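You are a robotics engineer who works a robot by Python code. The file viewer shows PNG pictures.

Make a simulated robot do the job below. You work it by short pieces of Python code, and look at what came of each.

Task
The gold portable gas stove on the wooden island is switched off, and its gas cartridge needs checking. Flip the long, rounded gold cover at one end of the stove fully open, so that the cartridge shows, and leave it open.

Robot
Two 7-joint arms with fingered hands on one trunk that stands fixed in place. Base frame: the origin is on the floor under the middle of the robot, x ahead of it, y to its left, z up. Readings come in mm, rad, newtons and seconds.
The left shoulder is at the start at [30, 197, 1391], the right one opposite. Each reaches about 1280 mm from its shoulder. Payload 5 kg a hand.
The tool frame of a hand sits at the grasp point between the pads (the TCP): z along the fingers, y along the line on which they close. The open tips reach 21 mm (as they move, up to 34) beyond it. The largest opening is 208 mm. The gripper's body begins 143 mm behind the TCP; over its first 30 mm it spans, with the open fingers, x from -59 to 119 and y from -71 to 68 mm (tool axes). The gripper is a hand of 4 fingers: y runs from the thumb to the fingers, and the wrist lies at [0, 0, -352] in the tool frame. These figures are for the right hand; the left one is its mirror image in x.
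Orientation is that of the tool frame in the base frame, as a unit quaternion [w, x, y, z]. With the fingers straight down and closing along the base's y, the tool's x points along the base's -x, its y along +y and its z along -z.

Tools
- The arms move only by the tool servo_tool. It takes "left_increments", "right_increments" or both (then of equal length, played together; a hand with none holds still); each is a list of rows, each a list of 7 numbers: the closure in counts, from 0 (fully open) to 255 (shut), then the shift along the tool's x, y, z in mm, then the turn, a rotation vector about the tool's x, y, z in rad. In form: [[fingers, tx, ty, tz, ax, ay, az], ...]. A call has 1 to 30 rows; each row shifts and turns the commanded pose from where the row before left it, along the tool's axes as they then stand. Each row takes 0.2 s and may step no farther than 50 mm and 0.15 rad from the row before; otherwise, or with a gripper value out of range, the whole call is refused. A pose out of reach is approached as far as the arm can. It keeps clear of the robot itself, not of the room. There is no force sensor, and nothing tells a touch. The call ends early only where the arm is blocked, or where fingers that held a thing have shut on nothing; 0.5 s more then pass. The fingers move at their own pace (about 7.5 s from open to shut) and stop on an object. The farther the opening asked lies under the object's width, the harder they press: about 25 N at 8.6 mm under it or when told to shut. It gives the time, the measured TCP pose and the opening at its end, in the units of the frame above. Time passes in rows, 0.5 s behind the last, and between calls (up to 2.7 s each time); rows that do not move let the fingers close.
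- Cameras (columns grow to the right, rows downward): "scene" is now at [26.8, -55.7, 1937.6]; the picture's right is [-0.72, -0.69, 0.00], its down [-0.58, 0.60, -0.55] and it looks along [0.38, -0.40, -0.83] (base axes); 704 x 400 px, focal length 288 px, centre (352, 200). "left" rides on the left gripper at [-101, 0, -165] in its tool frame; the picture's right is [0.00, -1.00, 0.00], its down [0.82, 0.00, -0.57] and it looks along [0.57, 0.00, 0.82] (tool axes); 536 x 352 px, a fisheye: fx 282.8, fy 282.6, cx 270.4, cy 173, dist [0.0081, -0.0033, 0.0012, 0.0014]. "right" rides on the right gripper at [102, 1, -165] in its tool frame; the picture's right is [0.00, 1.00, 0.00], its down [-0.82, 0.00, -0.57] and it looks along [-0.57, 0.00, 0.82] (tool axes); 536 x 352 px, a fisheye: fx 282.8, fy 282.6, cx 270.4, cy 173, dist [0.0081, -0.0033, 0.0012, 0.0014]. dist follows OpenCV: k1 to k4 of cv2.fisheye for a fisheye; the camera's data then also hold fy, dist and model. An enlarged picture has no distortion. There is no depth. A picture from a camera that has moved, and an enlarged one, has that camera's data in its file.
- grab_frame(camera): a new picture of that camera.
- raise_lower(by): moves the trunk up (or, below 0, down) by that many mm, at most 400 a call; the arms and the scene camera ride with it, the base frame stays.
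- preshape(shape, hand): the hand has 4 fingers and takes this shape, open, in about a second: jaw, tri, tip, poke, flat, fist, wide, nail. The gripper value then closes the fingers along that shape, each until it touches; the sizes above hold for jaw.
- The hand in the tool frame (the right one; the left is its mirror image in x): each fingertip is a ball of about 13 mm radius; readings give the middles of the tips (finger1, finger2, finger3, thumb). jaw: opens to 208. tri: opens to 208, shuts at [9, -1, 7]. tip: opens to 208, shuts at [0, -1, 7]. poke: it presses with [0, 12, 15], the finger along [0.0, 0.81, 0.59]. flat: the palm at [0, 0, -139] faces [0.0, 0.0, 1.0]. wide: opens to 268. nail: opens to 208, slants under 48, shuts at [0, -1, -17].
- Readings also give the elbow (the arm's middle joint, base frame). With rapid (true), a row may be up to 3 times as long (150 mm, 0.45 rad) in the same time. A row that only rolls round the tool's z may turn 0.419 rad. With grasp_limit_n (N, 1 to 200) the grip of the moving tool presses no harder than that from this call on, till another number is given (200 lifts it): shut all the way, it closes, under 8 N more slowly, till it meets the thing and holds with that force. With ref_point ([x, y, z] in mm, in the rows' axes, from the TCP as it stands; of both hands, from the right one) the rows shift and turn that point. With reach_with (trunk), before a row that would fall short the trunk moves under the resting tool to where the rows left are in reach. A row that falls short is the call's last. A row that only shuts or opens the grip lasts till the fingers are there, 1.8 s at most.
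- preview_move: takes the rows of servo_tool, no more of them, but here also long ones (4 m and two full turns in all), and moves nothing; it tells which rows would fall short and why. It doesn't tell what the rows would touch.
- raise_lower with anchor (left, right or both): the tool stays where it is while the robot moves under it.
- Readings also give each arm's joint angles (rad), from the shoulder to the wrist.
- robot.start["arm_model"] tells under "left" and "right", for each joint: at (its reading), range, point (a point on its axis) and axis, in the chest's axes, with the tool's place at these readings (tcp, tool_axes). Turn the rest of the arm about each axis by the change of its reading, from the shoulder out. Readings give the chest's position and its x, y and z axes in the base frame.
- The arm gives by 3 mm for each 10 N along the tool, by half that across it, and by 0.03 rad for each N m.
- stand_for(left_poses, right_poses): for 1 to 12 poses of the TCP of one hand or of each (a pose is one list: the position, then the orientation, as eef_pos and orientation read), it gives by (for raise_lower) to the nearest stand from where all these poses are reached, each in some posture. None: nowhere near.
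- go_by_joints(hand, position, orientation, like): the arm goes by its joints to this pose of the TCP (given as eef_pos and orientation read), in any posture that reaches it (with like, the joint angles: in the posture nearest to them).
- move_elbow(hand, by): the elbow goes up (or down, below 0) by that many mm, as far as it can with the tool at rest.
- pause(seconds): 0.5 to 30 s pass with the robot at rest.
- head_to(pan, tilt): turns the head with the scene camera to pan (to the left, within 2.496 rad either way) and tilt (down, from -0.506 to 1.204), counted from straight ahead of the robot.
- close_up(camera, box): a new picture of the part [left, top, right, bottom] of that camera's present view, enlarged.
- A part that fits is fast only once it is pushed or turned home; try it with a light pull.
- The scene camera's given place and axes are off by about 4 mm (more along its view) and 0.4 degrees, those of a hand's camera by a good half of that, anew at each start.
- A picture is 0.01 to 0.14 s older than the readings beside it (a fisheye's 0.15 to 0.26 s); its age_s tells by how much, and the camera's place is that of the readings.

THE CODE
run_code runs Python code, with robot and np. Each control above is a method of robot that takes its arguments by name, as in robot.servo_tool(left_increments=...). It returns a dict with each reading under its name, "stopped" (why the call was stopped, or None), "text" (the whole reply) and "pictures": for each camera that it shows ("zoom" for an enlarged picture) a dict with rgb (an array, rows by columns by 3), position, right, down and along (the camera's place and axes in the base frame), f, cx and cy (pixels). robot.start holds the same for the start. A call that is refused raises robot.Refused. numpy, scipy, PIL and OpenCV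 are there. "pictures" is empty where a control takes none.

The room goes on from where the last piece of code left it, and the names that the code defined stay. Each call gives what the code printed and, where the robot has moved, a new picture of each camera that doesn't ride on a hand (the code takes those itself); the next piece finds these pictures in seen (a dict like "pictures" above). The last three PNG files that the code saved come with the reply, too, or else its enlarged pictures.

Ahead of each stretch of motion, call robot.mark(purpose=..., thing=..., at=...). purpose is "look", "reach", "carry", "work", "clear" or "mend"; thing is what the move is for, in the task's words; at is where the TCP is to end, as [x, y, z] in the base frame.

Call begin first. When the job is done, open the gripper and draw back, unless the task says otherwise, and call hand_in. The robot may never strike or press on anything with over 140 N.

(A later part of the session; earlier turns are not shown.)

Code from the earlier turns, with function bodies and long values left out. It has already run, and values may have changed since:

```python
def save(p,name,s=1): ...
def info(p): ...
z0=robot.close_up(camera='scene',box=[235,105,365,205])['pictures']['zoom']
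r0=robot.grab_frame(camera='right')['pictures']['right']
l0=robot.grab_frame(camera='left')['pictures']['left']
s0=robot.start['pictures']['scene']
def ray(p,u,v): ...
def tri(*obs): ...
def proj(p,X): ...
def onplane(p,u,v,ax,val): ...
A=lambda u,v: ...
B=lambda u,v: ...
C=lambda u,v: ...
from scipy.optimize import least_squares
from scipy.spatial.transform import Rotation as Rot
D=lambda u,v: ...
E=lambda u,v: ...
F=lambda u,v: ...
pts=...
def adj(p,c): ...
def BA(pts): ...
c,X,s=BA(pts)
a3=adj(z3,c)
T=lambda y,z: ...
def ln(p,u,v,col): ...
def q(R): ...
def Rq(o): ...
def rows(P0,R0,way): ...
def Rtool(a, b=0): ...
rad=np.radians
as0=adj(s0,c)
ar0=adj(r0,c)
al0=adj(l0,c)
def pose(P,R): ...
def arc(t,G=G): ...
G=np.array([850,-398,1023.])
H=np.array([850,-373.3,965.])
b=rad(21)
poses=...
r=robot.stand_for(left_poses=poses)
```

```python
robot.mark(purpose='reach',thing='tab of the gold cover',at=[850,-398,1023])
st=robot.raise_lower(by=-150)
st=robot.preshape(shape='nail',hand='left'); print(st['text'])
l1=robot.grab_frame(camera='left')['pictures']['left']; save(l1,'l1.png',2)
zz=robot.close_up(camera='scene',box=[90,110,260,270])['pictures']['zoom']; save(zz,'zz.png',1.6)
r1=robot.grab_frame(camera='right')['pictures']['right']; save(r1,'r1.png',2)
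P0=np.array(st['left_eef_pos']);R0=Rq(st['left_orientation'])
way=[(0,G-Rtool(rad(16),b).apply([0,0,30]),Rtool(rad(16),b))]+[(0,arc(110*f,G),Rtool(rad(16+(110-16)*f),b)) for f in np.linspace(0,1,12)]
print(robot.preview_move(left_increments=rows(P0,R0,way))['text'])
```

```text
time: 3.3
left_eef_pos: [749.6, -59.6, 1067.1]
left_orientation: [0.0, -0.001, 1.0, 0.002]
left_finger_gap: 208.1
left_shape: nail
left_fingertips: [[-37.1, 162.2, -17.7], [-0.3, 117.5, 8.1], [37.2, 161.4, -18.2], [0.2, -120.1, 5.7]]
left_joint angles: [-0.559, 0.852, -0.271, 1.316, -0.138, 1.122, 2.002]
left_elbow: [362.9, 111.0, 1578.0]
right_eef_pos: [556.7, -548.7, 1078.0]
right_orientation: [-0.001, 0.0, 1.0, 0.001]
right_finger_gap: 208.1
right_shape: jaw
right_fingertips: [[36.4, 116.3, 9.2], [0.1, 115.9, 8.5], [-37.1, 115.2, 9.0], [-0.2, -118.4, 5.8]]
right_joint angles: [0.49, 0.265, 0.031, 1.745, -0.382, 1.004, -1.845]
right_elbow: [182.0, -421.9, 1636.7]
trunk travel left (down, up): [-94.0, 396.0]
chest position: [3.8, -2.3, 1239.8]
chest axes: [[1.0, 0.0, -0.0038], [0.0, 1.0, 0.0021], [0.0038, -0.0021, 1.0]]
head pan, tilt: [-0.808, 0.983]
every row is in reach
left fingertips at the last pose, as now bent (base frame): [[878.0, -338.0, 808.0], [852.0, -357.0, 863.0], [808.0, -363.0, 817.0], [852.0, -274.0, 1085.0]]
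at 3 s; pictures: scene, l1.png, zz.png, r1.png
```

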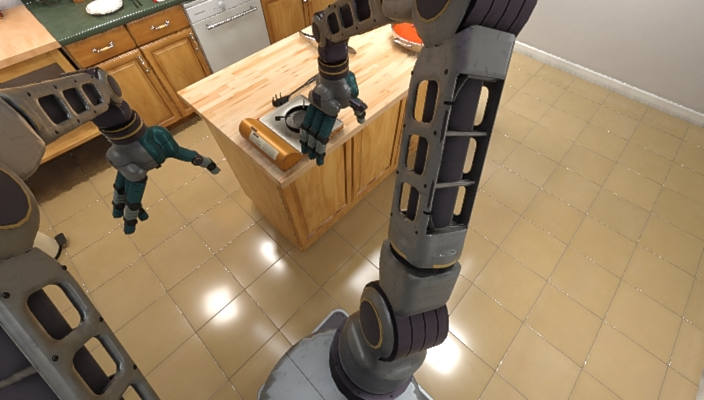

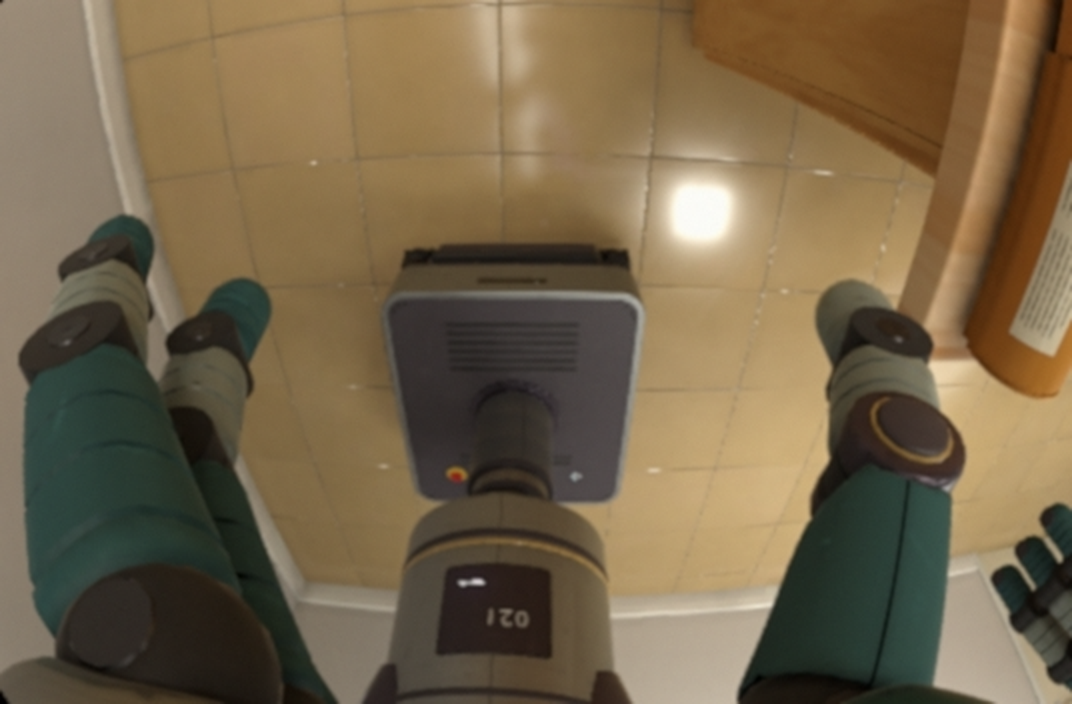

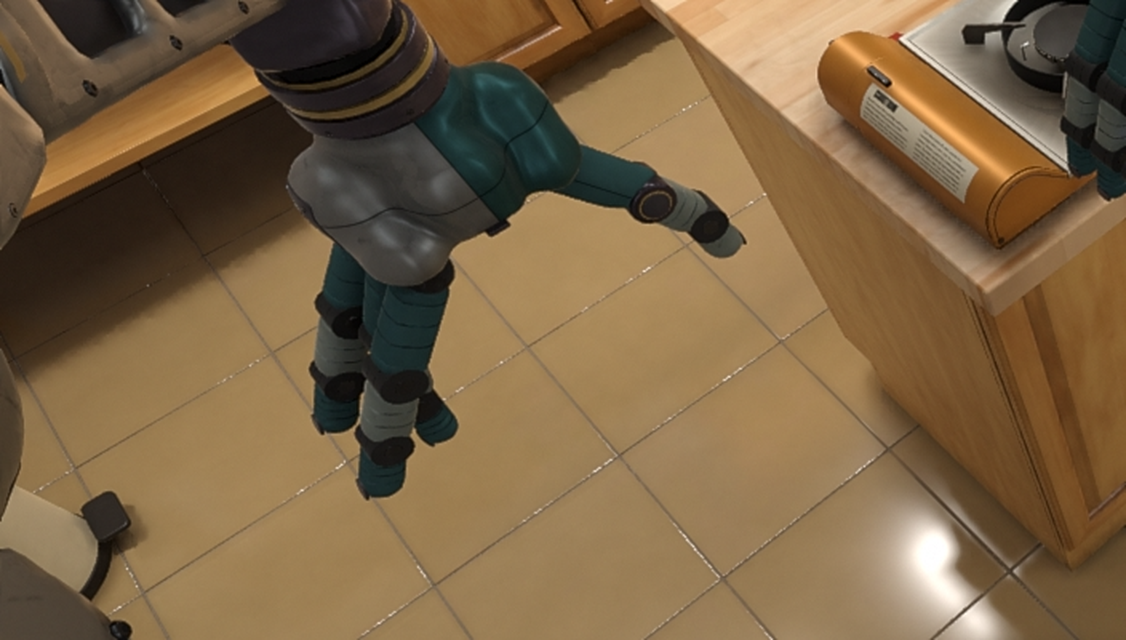

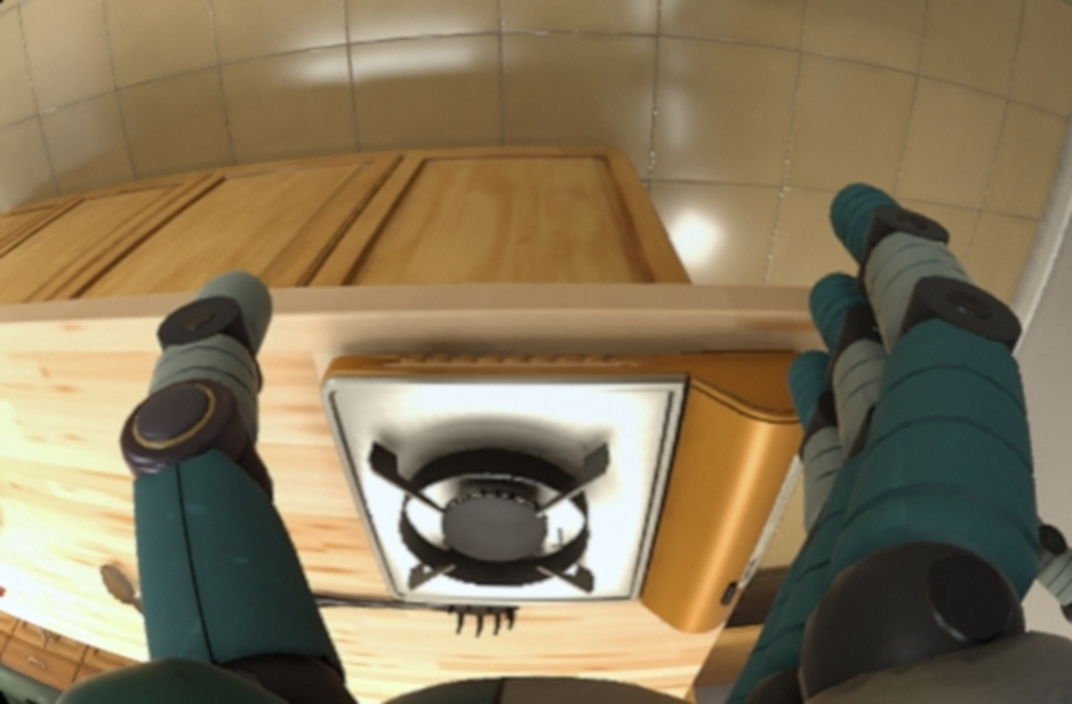

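```python
l1['cam']=2; r1['cam']=1; zz['cam']=0
al1=adj(l1,c); ar1=adj(r1,c); azz=adj(zz,c)
print('panel bottom corner',tri((al0,678/2,41/2),(al1,694/2,50/2),(azz,1072/1.6,567/1.6),(ar0,612/2,131/2),(ar1,622/2,148/2)))
y1=robot.close_up(camera='right',box=[335,265,385,325])['pictures']['zoom']; save(y1,'y1.png',2); y1['cam']=1
y2=robot.close_up(camera='left',box=[330,0,536,200])['pictures']['zoom']; save(y2,'y2.png',2); y2['cam']=2
y3=robot.close_up(camera='scene',box=[235,112,310,175])['pictures']['zoom']; save(y3,'y3.png',1.6); y3['cam']=0
for n in ('tabnear','tabfar','lab_ft','pin'): print(n,proj(adj(y1,c),X[n])*2,proj(adj(y3,c),X[n])*1.6)
```

```text
panel bottom corner (array([ 766.7, -373.5,   46.2]), [2.9, 5.3, 7.0, 3.8, 8.1])
tabnear [604.537 487.089] [401.249 186.504]
tabfar [555.408 630.19 ] [354.253 149.056]
lab_ft [626.676 511.138] [362.526 188.882]
pin [ 1053.32  -1187.493] [686.064 588.21 ]
at 3 s; pictures: y1.png, y2.png, y3.png
```

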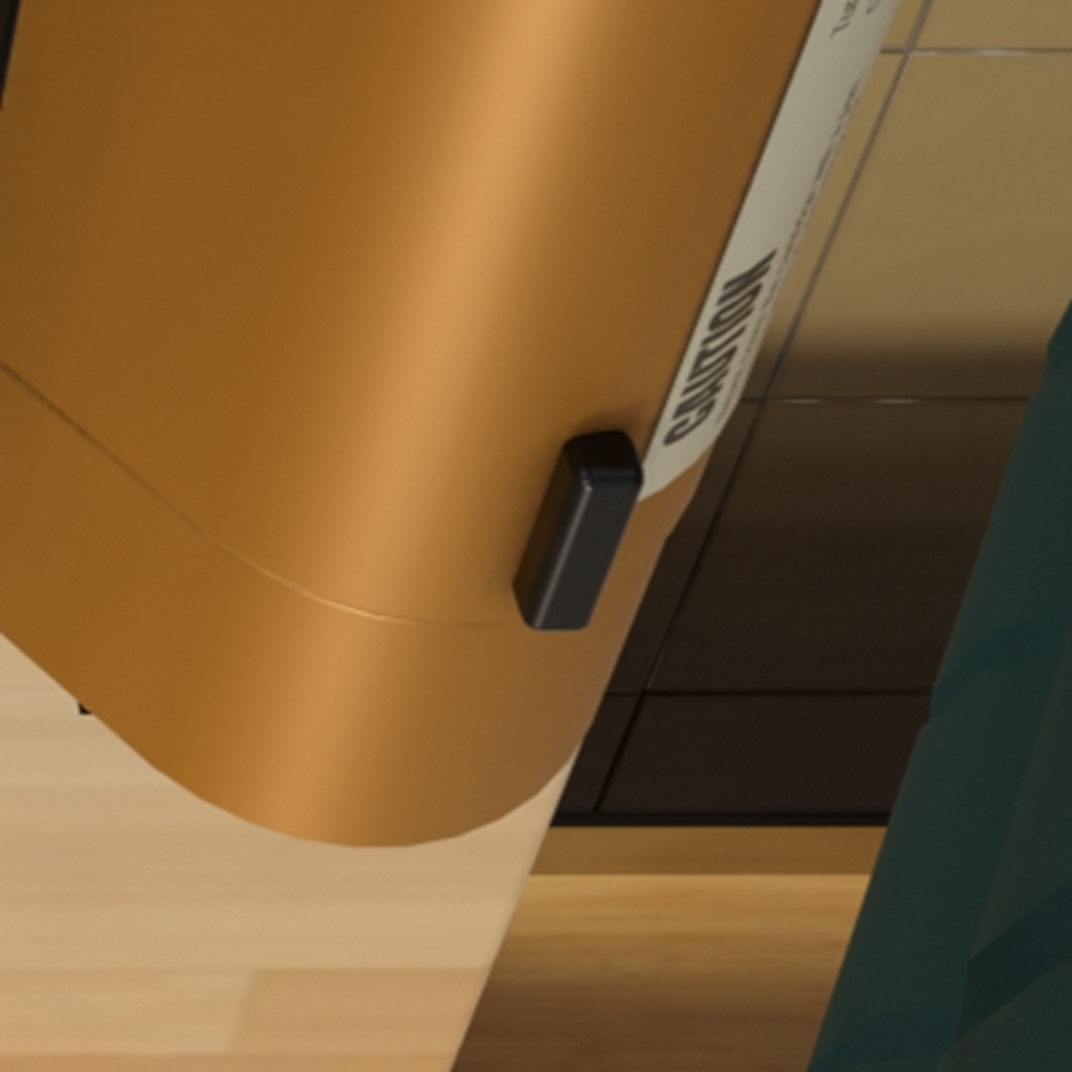

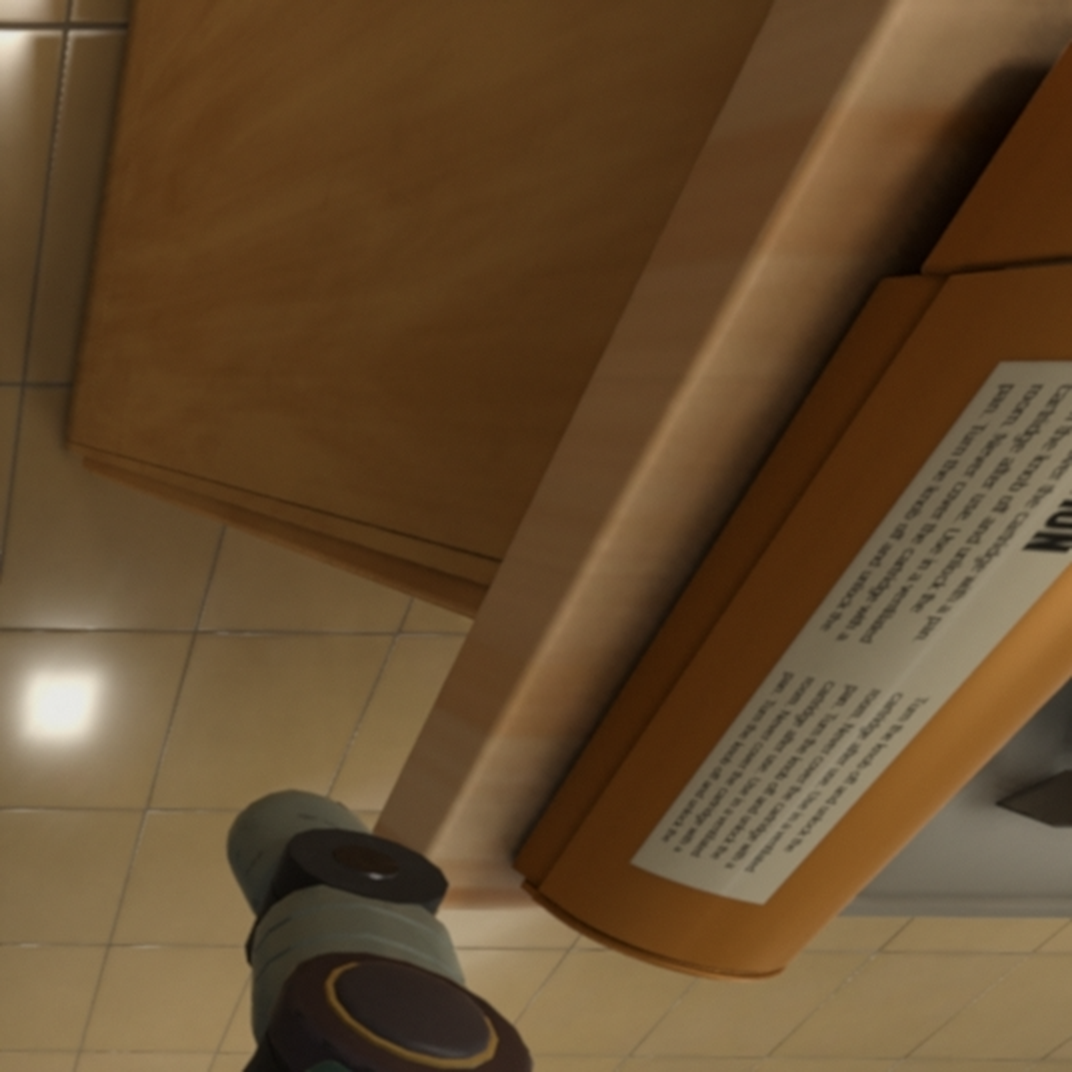

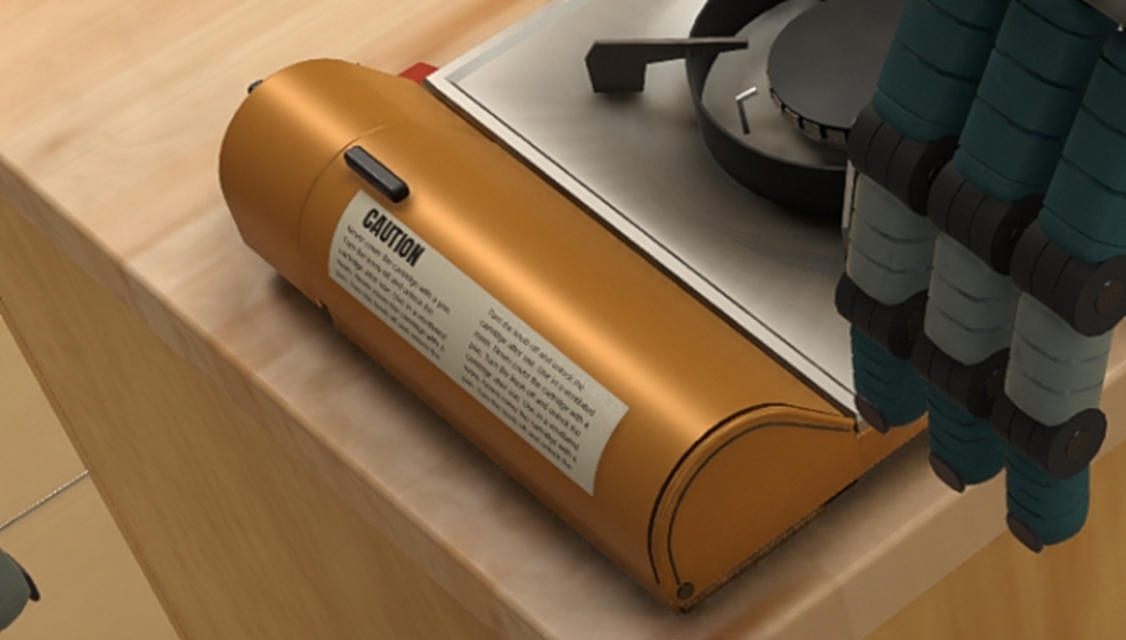

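```python
from scipy.spatial.transform import Slerp
a0=rad(15); b=rad(20)
Rg=Rtool(a0,b); Ppre=G-Rg.apply([0,0,38])
P0=np.array(st['left_eef_pos']);R0=Rq(st['left_orientation'])
sl=Slerp([0,1],Rot.concatenate([R0,Rg]))
Cp=Ppre-Rg.apply([0,0,70])+[0,30,0]
way=[]
for i in range(1,31):
    s=i/30; s=3*s*s-2*s**3
    way.append((228,(1-s)**2*P0+2*s*(1-s)*Cp+s*s*Ppre,sl(min(1,s*1.15))))
rw=rows(P0,R0,way)
pv=robot.preview_move(left_increments=rw); print(pv['text'])
pv2=robot.preview_move(left_increments=rows(P0,R0,way[1::2]+[(228,G,Rg)])); print(pv2['text'])
if 'every row' in pv['text'] and 'every row' in pv2['text']:
    robot.mark(purpose='reach',thing='tab of the gold cover',at=[850,-398,1023])
    st=robot.servo_tool(left_increments=rw); print(st['text']); Pc,Rc=Ppre,Rg; print(Pc,q(Rc))
    l2=robot.grab_frame(camera='left')['pictures']['left']; save(l2,'l2.png',2); l2['cam']=2
    r_=robot.close_up(camera='left',box=[215,75,325,185]); w1=r_['pictures']['zoom']; save(w1,'w1.png',2); w1['cam']=2; print(r_['text'])
    w2=robot.close_up(camera='right',box=[330,280,400,350])['pictures']['zoom']; save(w2,'w2.png',2); w2['cam']=1
```

```text
every row is in reach
left fingertips at the last pose, as now bent (base frame): [[865.0, -224.0, 1046.0], [839.0, -277.0, 1022.0], [796.0, -231.0, 1021.0], [838.0, -505.0, 1086.0]]
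every row is in reach
left fingertips at the last pose, as now bent (base frame): [[878.0, -233.0, 1011.0], [852.0, -286.0, 987.0], [808.0, -240.0, 987.0], [851.0, -515.0, 1051.0]]
time: 10.4
left_eef_pos: [834.9, -388.8, 1060.9]
left_orientation: [0.174, -0.02, 0.976, -0.13]
left_finger_gap: 21.8
left_shape: nail
left_fingertips: [[-36.9, 164.1, -20.1], [-0.1, 23.6, -14.5], [36.9, 164.2, -20.6], [0.2, -27.4, -17.8]]
left_joint angles: [-0.761, 1.157, -0.258, 0.977, -0.061, 0.791, 2.269]
left_elbow: [369.4, -37.6, 1490.0]
right_eef_pos: [556.6, -548.6, 1078.0]
right_orientation: [-0.001, 0.0, 1.0, 0.001]
right_finger_gap: 208.1
right_shape: jaw
right_fingertips: [[36.4, 116.3, 9.2], [0.1, 115.9, 8.5], [-37.1, 115.2, 9.0], [-0.2, -118.4, 5.8]]
right_joint angles: [0.489, 0.264, 0.031, 1.747, -0.382, 1.004, -1.843]
right_elbow: [178.0, -426.3, 1639.6]
left joints allow a turn about the tool's z of: [5.76, -1.047]
trunk travel left (down, up): [-94.0, 396.0]
chest position: [3.3, -3.8, 1239.7]
chest axes: [[1.0, 0.0, -0.0037], [0.0, 1.0, 0.0029], [0.0037, -0.0029, 1.0]]
head pan, tilt: [-0.808, 0.983]
[ 837.003 -388.758 1057.492] [np.float64(0.17216259343480456), np.float64(-0.02266563541681542), np.float64(0.9763825861650424), np.float64(-0.12854320606946856)]
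4.62 times; it has an f, cx and cy of its own
at 10 s; pictures: scene, l2.png, w1.png, w2.png
```

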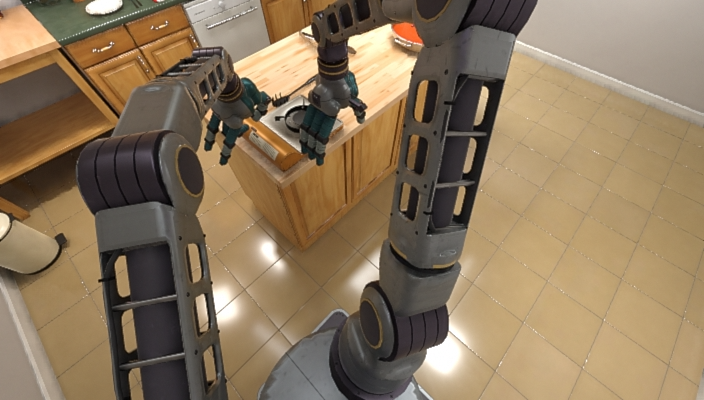

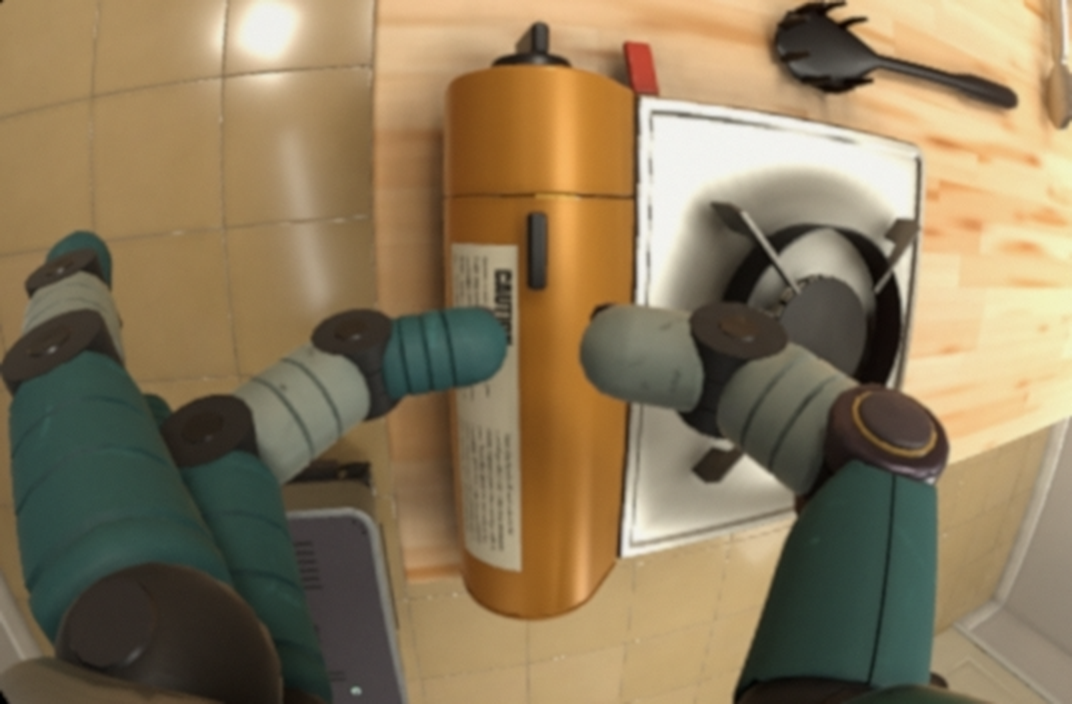

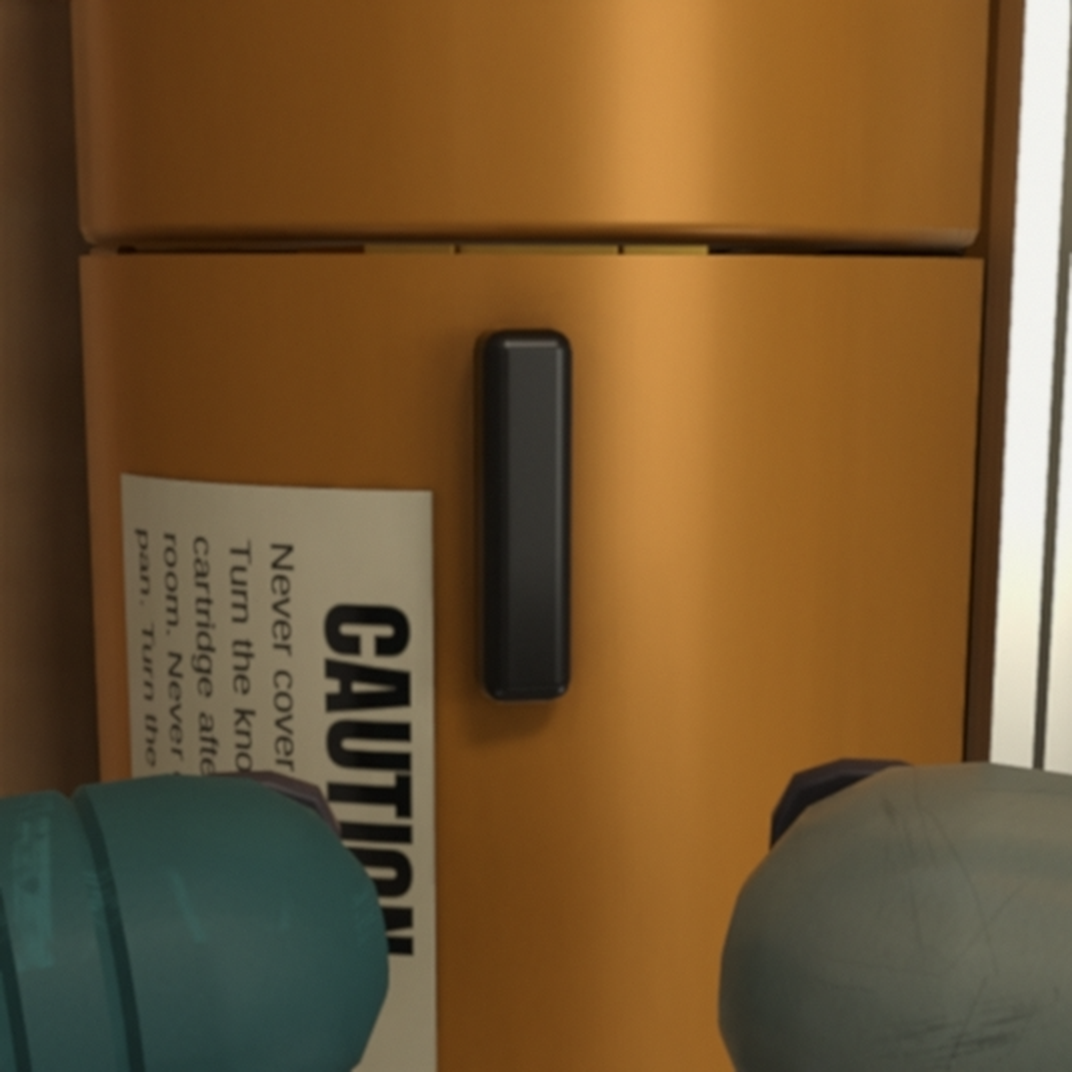

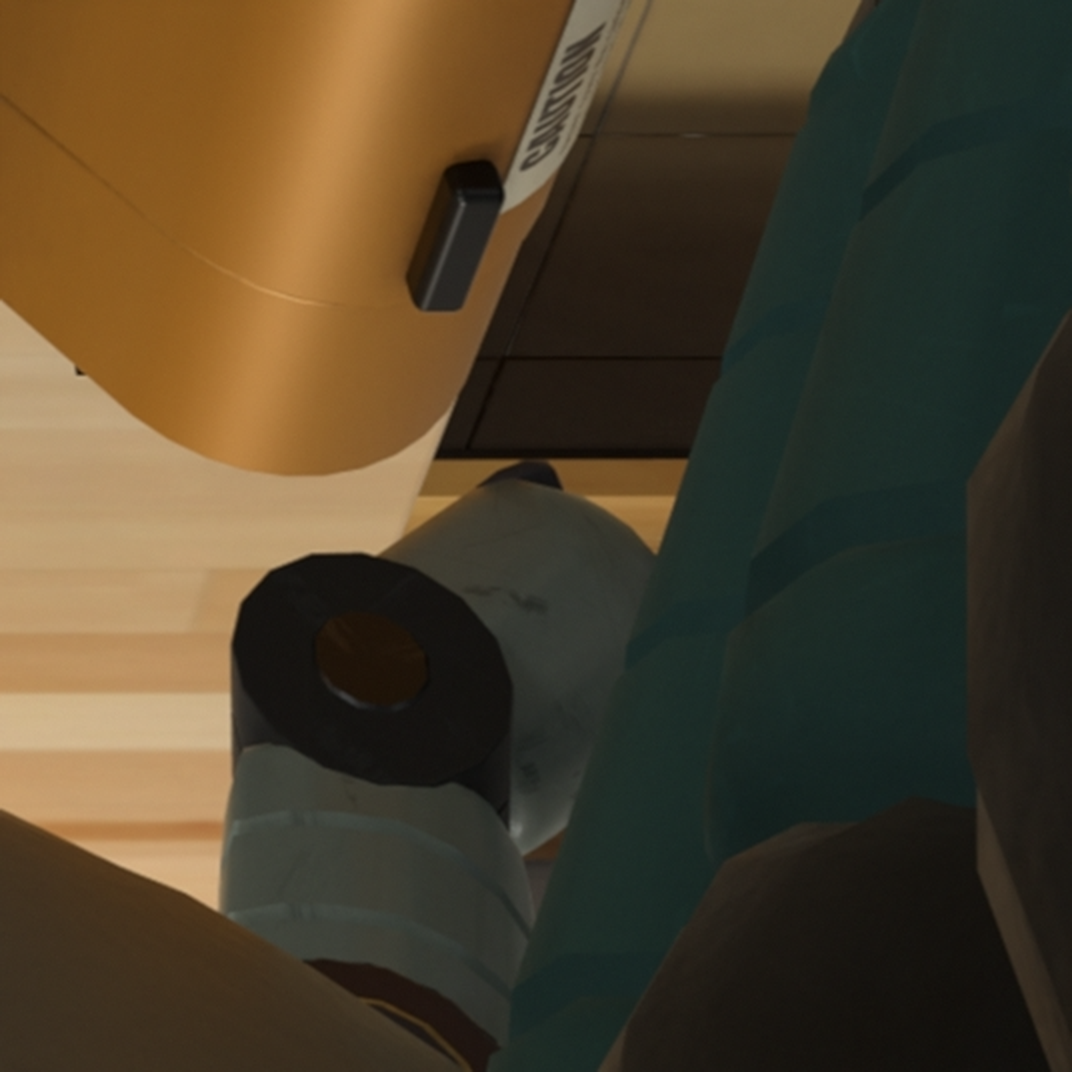

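```python
W=lambda u,v:(w1,u/2,v/2); Y=lambda u,v:(y1,u/2,v/2); Y2=lambda u,v:(y2,u/2,v/2); Y3=lambda u,v:(y3,u/1.6,v/1.6)
pts['tabnear']+=[W(530,688),Y(609,486)]
pts['tabfar']+=[W(531,345),Y(560,625)]
pts['lab_ft']+=[W(433,491),Y3(360,190)]
pts['lab_fb']+=[W(121,474),Y2(1000,362),Y3(329,273)]
pts['lab_nb']+=[Y2(631,863),Y3(593,495)]
pts['lab_nt']+=[Y2(765,904),Y3(629,407),(l2,521/2,570/2)]
pts['pin']+=[Y3(685,590)]
c,X,s=BA(pts); print(c); print(np.round(s.fun[18:],1))
for n in X: print(n,X[n].round(1))
Pm=np.array(st['left_eef_pos']);Rm=Rq(st['left_orientation'])
print('cam in tool',Rm.inv().apply(w1['position']-Pm))
for n in ('tabnear','tabfar','lab_ft'): print(n,'tool',Rm.inv().apply(X[n]-Pm))
aw1=adj(w1,c); aw2=adj(w2,c)
for t in st['left_fingertips'][1::2]:
    P=Pm+Rm.apply(t); print(P,proj(aw1,P)*2,proj(aw2,P)*2,proj(adj(l2,c),P)*2)
N,e=tri((aw1,772/2,840/2),(aw2,545/2,463/2)); print(N,e,Rm.inv().apply(N-Pm))
print('seam',onplane(adj(y2,c),945/2,278/2,1,-366.3),onplane(adj(y2,c),535/2,886/2,1,-367),'bottom',onplane(adj(y2,c),883/2,280/2,1,-366.3))
w3=robot.close_up(camera='scene',box=[215,90,285,150])['pictures']['zoom']; save(w3,'w3.png',1.6); w3['cam']=0
w4=robot.close_up(camera='left',box=[225,130,320,220])['pictures']['zoom']; save(w4,'w4.png',2); w4['cam']=2
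```

```text
[[ 2.873  1.964 -2.037 -0.008  0.002  0.005]
 [ 2.027 -1.119  2.671 -0.002  0.002  0.002]
 [ 0.558  0.505  0.634  0.004 -0.004 -0.006]]
[-1.1 -0.8 -0.3 -1.6 -0.2 -0.2  0.8 -2.4  2.4 -0.1 -1.1  0.1  1.5 -1.   0.7 -0.8 -1.4  0.6 -0.7  0.6 -0.3 -0.2 -0.1  1.  -1.   0.4  0.4  0.3  0.1  0.4  0.2
  0.6 -0.1  0.6 -0.2  0.5  0.1 -0.3 -0.5 -0.6  0.5  1.  -0.  -0.2  0.4 -0.8  0.3 -0.9 -0.4 -0.3  0.2 -0.1 -1.3  0.2  0.7 -0.3 -0.1  0.4 -0.2 -0.7  0.5  0.5
  0.1  0.1 -0.2  0.8  0.1 -0.5  0.  -0.2  1.6  1.9  0.2  1.7  1.1  1.9  0.   1.1  0.2  0.3]
pin [ 662.9 -371.4  960.6]
tabnear [ 839.  -396.2 1024.3]
tabfar [ 867.9 -396.  1024.3]
pl_near [ 662.3 -458.5  984.9]
pl_far [ 924.1 -458.9  984.5]
lab_nt [ 697.8 -389.1 1017.2]
lab_ft [ 855.4 -388.7 1017.6]
lab_nb [ 697.7 -365.3  990. ]
lab_fb [ 855.5 -364.6  990.5]
corner [ 642.  -330.9  942.6]
cam in tool [-102.626    1.864 -165.148]
tabnear tool [ 9.024  2.423 36.415]
tabfar tool [-18.104   2.824  46.315]
lab_ft tool [-4.796 11.549 46.299]
[ 830.141 -362.43  1067.913] [222.856 923.081] [865.972 489.22 ] [472.551 338.658]
[ 828.405 -410.877 1084.097] [962.589 960.095] [529.888 624.683] [631.513 346.621]
[ 832.4 -402.7 1064. ] [1.5, 1.5] [  2.481 -14.243  -0.24 ]
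seam [ 875.9 -366.3  962.2] [ 666.9 -367.   960.6] bottom [ 876.8 -366.3  946.6]
at 10 s; pictures: w3.png, w4.png
```

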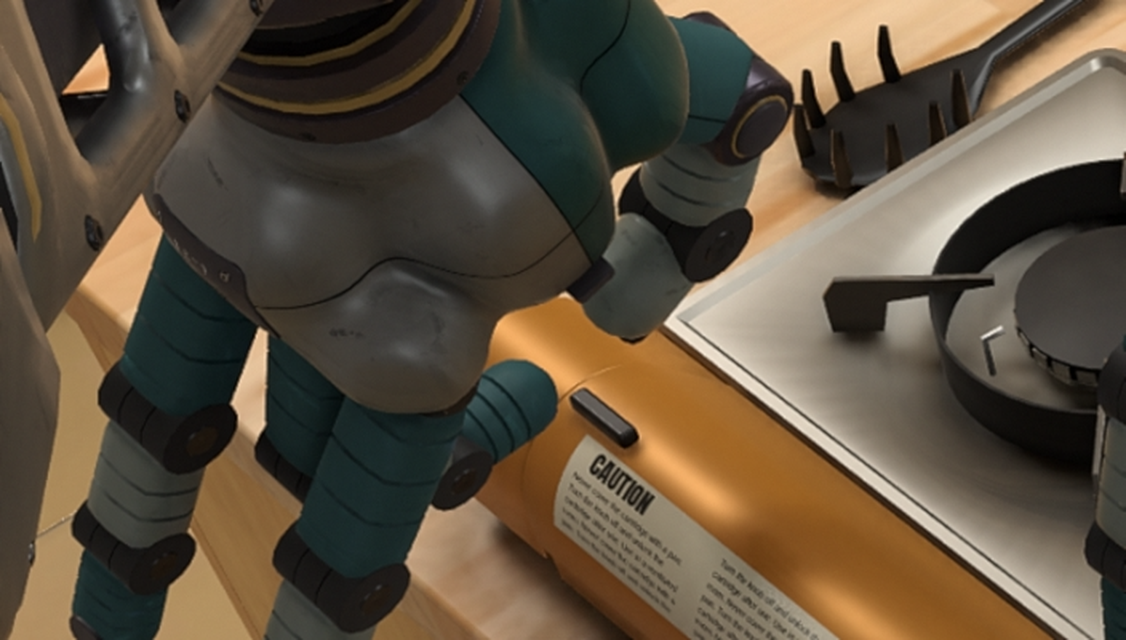

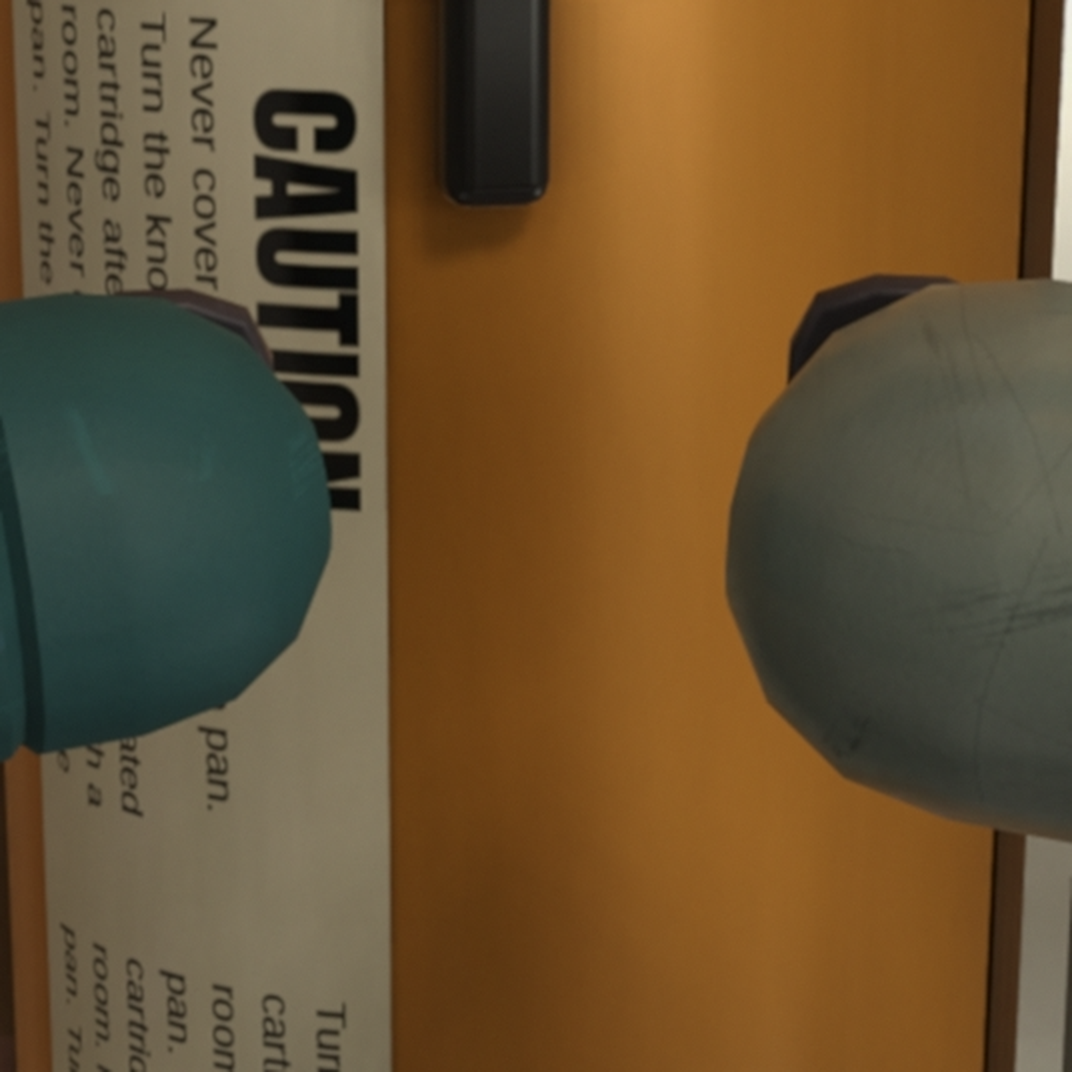

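```python
robot.mark(purpose='reach',thing='tab of the gold cover',at=[853,-397,1021])
d=np.array([-3.5,1.9,44.0])
fr=np.diff([0]+[3*s*s-2*s**3 for s in np.arange(1,8)/7])
st=robot.servo_tool(left_increments=[[228]+list(map(float,d*f))+[0,0,0] for f in fr])
def brief(st):
    for k in ('stopped','time','left_eef_pos','left_orientation','left_finger_gap','left_fingertips'): print(k,st[k])
brief(st)
v1=robot.close_up(camera='left',box=[225,110,320,205])['pictures']['zoom']; save(v1,'v1.png',2); v1['cam']=2
v2=robot.close_up(camera='right',box=[335,275,390,330])['pictures']['zoom']; save(v2,'v2.png',2); v2['cam']=1
v3=robot.close_up(camera='scene',box=[228,110,278,150])['pictures']['zoom']; save(v3,'v3.png',1.6); v3['cam']=0
```

```text
stopped None
time 12.1
left_eef_pos [854.0, -396.8, 1022.2]
left_orientation [0.171, -0.02, 0.976, -0.13]
left_finger_gap 21.8
left_fingertips [[-36.9, 164.1, -20.1], [-0.1, 23.6, -14.5], [36.9, 164.2, -20.6], [0.2, -27.4, -17.8]]
at 12 s; pictures: scene, v1.png, v2.png, v3.png
```

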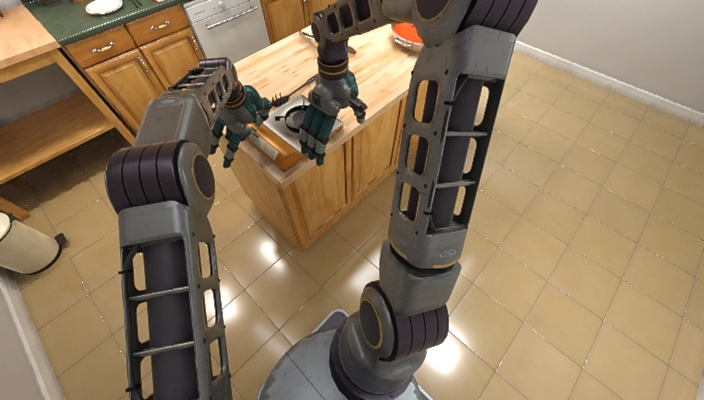

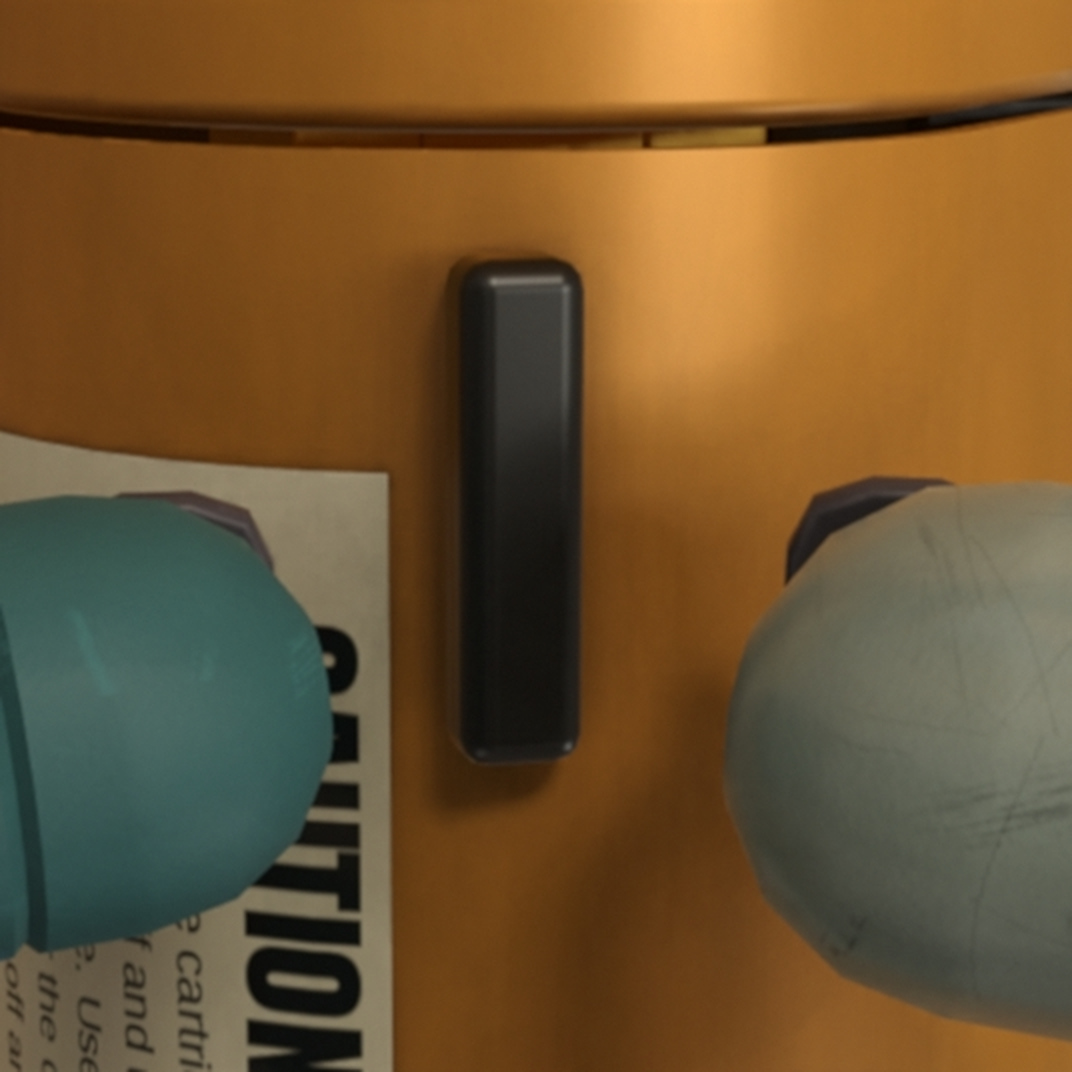

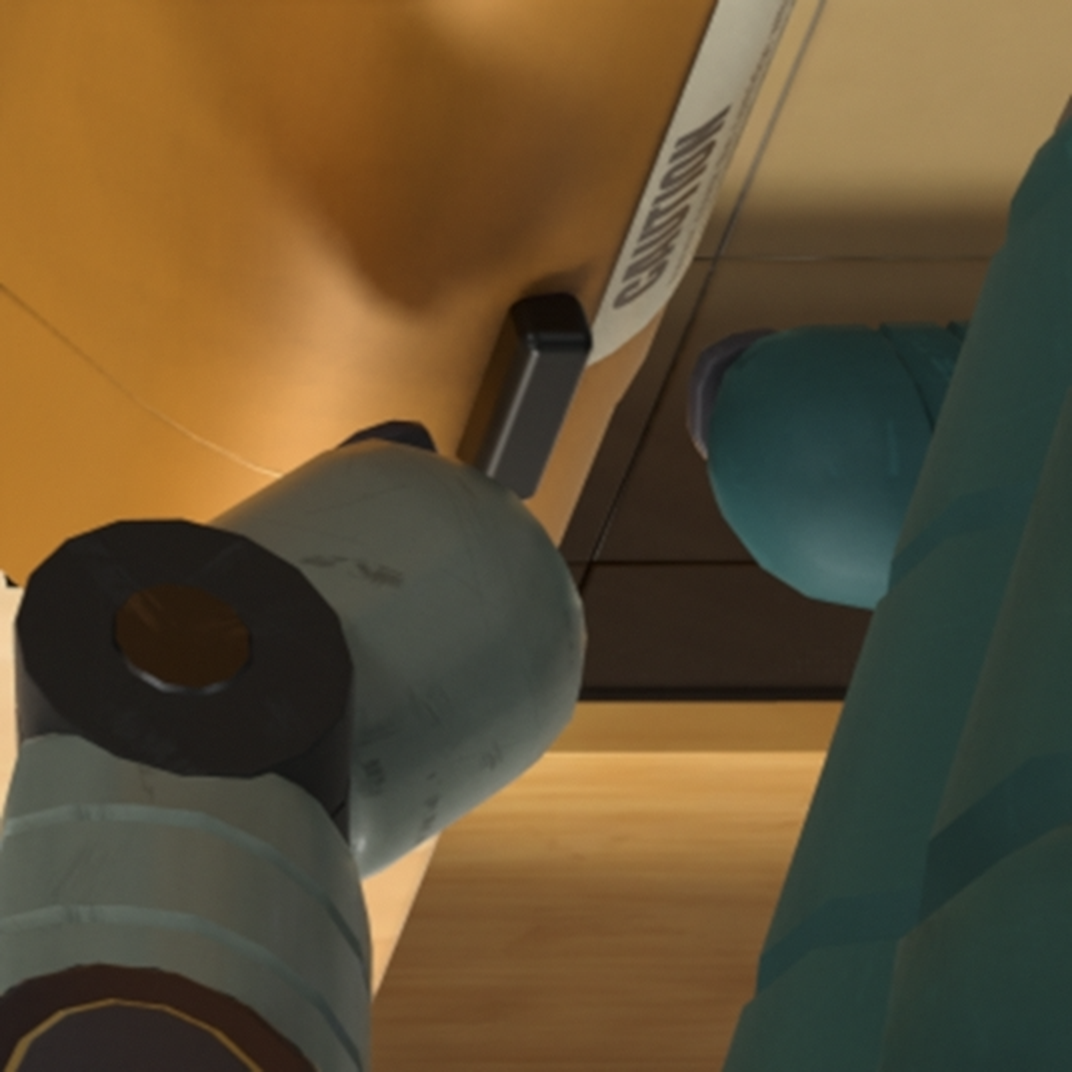

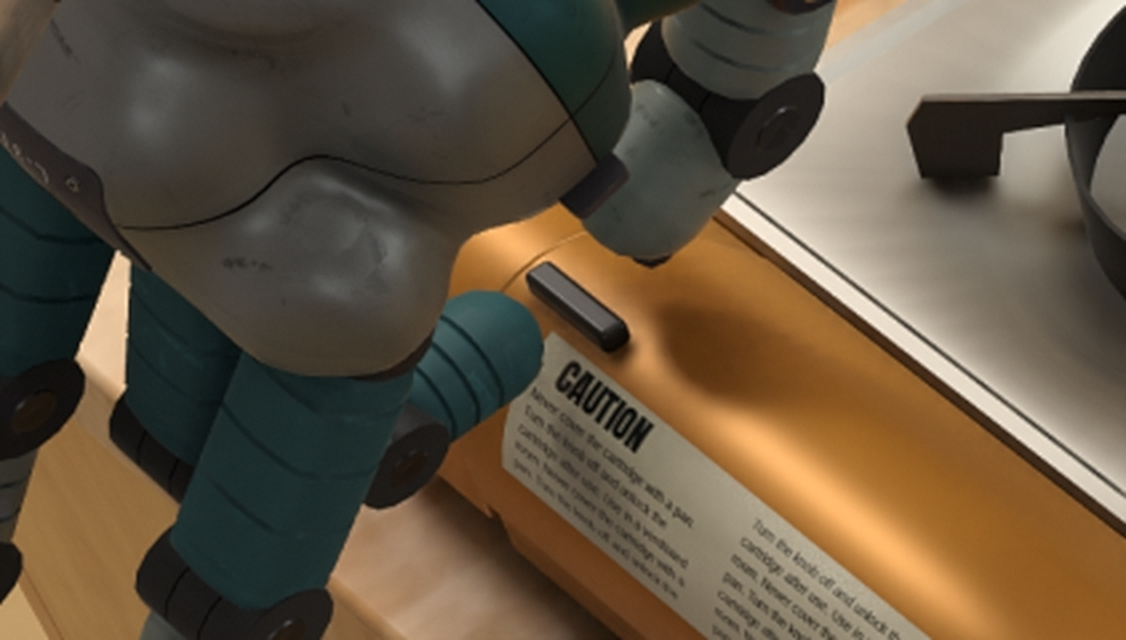

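```python
def fixcam(p,obs):
    p=adj(p,c)
    def mk(e):
        q_=dict(p); q_['position']=p['position']+e; return q_
    s=least_squares(lambda e:np.r_[np.concatenate([proj(mk(e),X[n])-np.array(uv) for n,uv in obs.items()]),e/2.0],np.zeros(3))
    print(s.x,s.fun.round(1)); return mk(s.x)
f1=fixcam(v1,{'tabnear':(526/2,747/2),'tabfar':(528/2,282/2),'lab_ft':(389/2,474/2)})
f2=fixcam(v2,{'tabnear':(557/2,347/2),'tabfar':(507/2,492/2)})
f3=fixcam(v3,{'tabnear':(614/1.6,330/1.6),'tabfar':(540/1.6,270/1.6),'lab_ft':(553/1.6,332/1.6)})
for nm,o in (('thumb nail',[(f1,787/2,570/2),(f2,425/2,428/2)]),('thumb nail low',[(f1,810/2,500/2),(f2,400/2,420/2)]),('finger nail',[(f1,273/2,575/2),(f2,693/2,385/2)]),('finger ball',[(f1,125/2,712/2),(f2,850/2,465/2),(f3,492/1.6,343/1.6)]),('thumb ball',[(f1,975/2,755/2),(f2,415/2,610/2),(f3,637/1.6,203/1.6)])):
    N,e=tri(*o); print(nm,N,e,'above cyl',np.hypot(N[1]+406.8,N[2]-978)-42.5)
Pm=np.array(st['left_eef_pos']);Rm=Rq(st['left_orientation'])
for t in st['left_fingertips'][1::2]: print(Pm+Rm.apply(t))
```

```text
[-1.59   0.242  1.162] [ 1.6 -0.1 -0.1  0.5 -1.5 -0.4 -0.8  0.1  0.6]
[-0.243 -0.551  0.258] [ 1.1 -0.4 -1.2  0.4 -0.1 -0.3  0.1]
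[ 0.288 -0.087  0.296] [-0.2 -0.7 -0.3  0.2  0.5  0.5  0.1 -0.   0.1]
thumb nail [ 849.6 -410.3 1027.6] [1.4, 1.4] above cyl 7.223334562356044
thumb nail low [ 853.2 -412.1 1025.1] [2.0, 2.0] above cyl 4.897257304616176
finger nail [ 850.1 -379.9 1022.6] [0.7, 0.7] above cyl 9.584258658446927
finger ball [ 845.  -369.3 1034.1] [0.7, 1.0, 0.4] above cyl 24.979330168578215
thumb ball [ 844.1 -415.8 1047.9] [0.6, 1.3, 1.3] above cyl 27.977017530539783
[ 849.302 -370.425 1029.238]
[ 847.624 -418.869 1045.437]
at 12 s; pictures: none, as the robot has not moved
```

```python
robot.mark(purpose='reach',thing='tab of the gold cover',at=[855,-398,1017])
d=Rm.inv().apply([1.0,-5*np.sin(a0),-5*np.cos(a0)])
st=robot.servo_tool(left_increments=[[228]+list(map(float,d/2))+[0,0,0]]*2+[[255,0,0,0,0,0,0]]*2,grasp_limit_n=15)
brief(st)
def look():
    global v1,v2,v3
    v1=robot.close_up(camera='left',box=[225,110,320,205])['pictures']['zoom']; save(v1,'v1.png',2); v1['cam']=2
    v2=robot.close_up(camera='right',box=[335,275,390,330])['pictures']['zoom']; save(v2,'v2.png',2); v2['cam']=1
    v3=robot.close_up(camera='scene',box=[228,110,308,175])['pictures']['zoom']; save(v3,'v3.png',1.6); v3['cam']=0
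look()
```

```text
stopped None
time 14.6
left_eef_pos [856.0, -397.0, 1017.3]
left_orientation [0.172, -0.018, 0.976, -0.13]
left_finger_gap 0.0
left_fingertips [[-37.6, 153.7, -11.4], [0.1, 12.2, -15.2], [37.3, 154.0, -10.6], [-0.4, -16.5, -18.2]]
at 15 s; pictures: scene, v1.png, v2.png, v3.png
```

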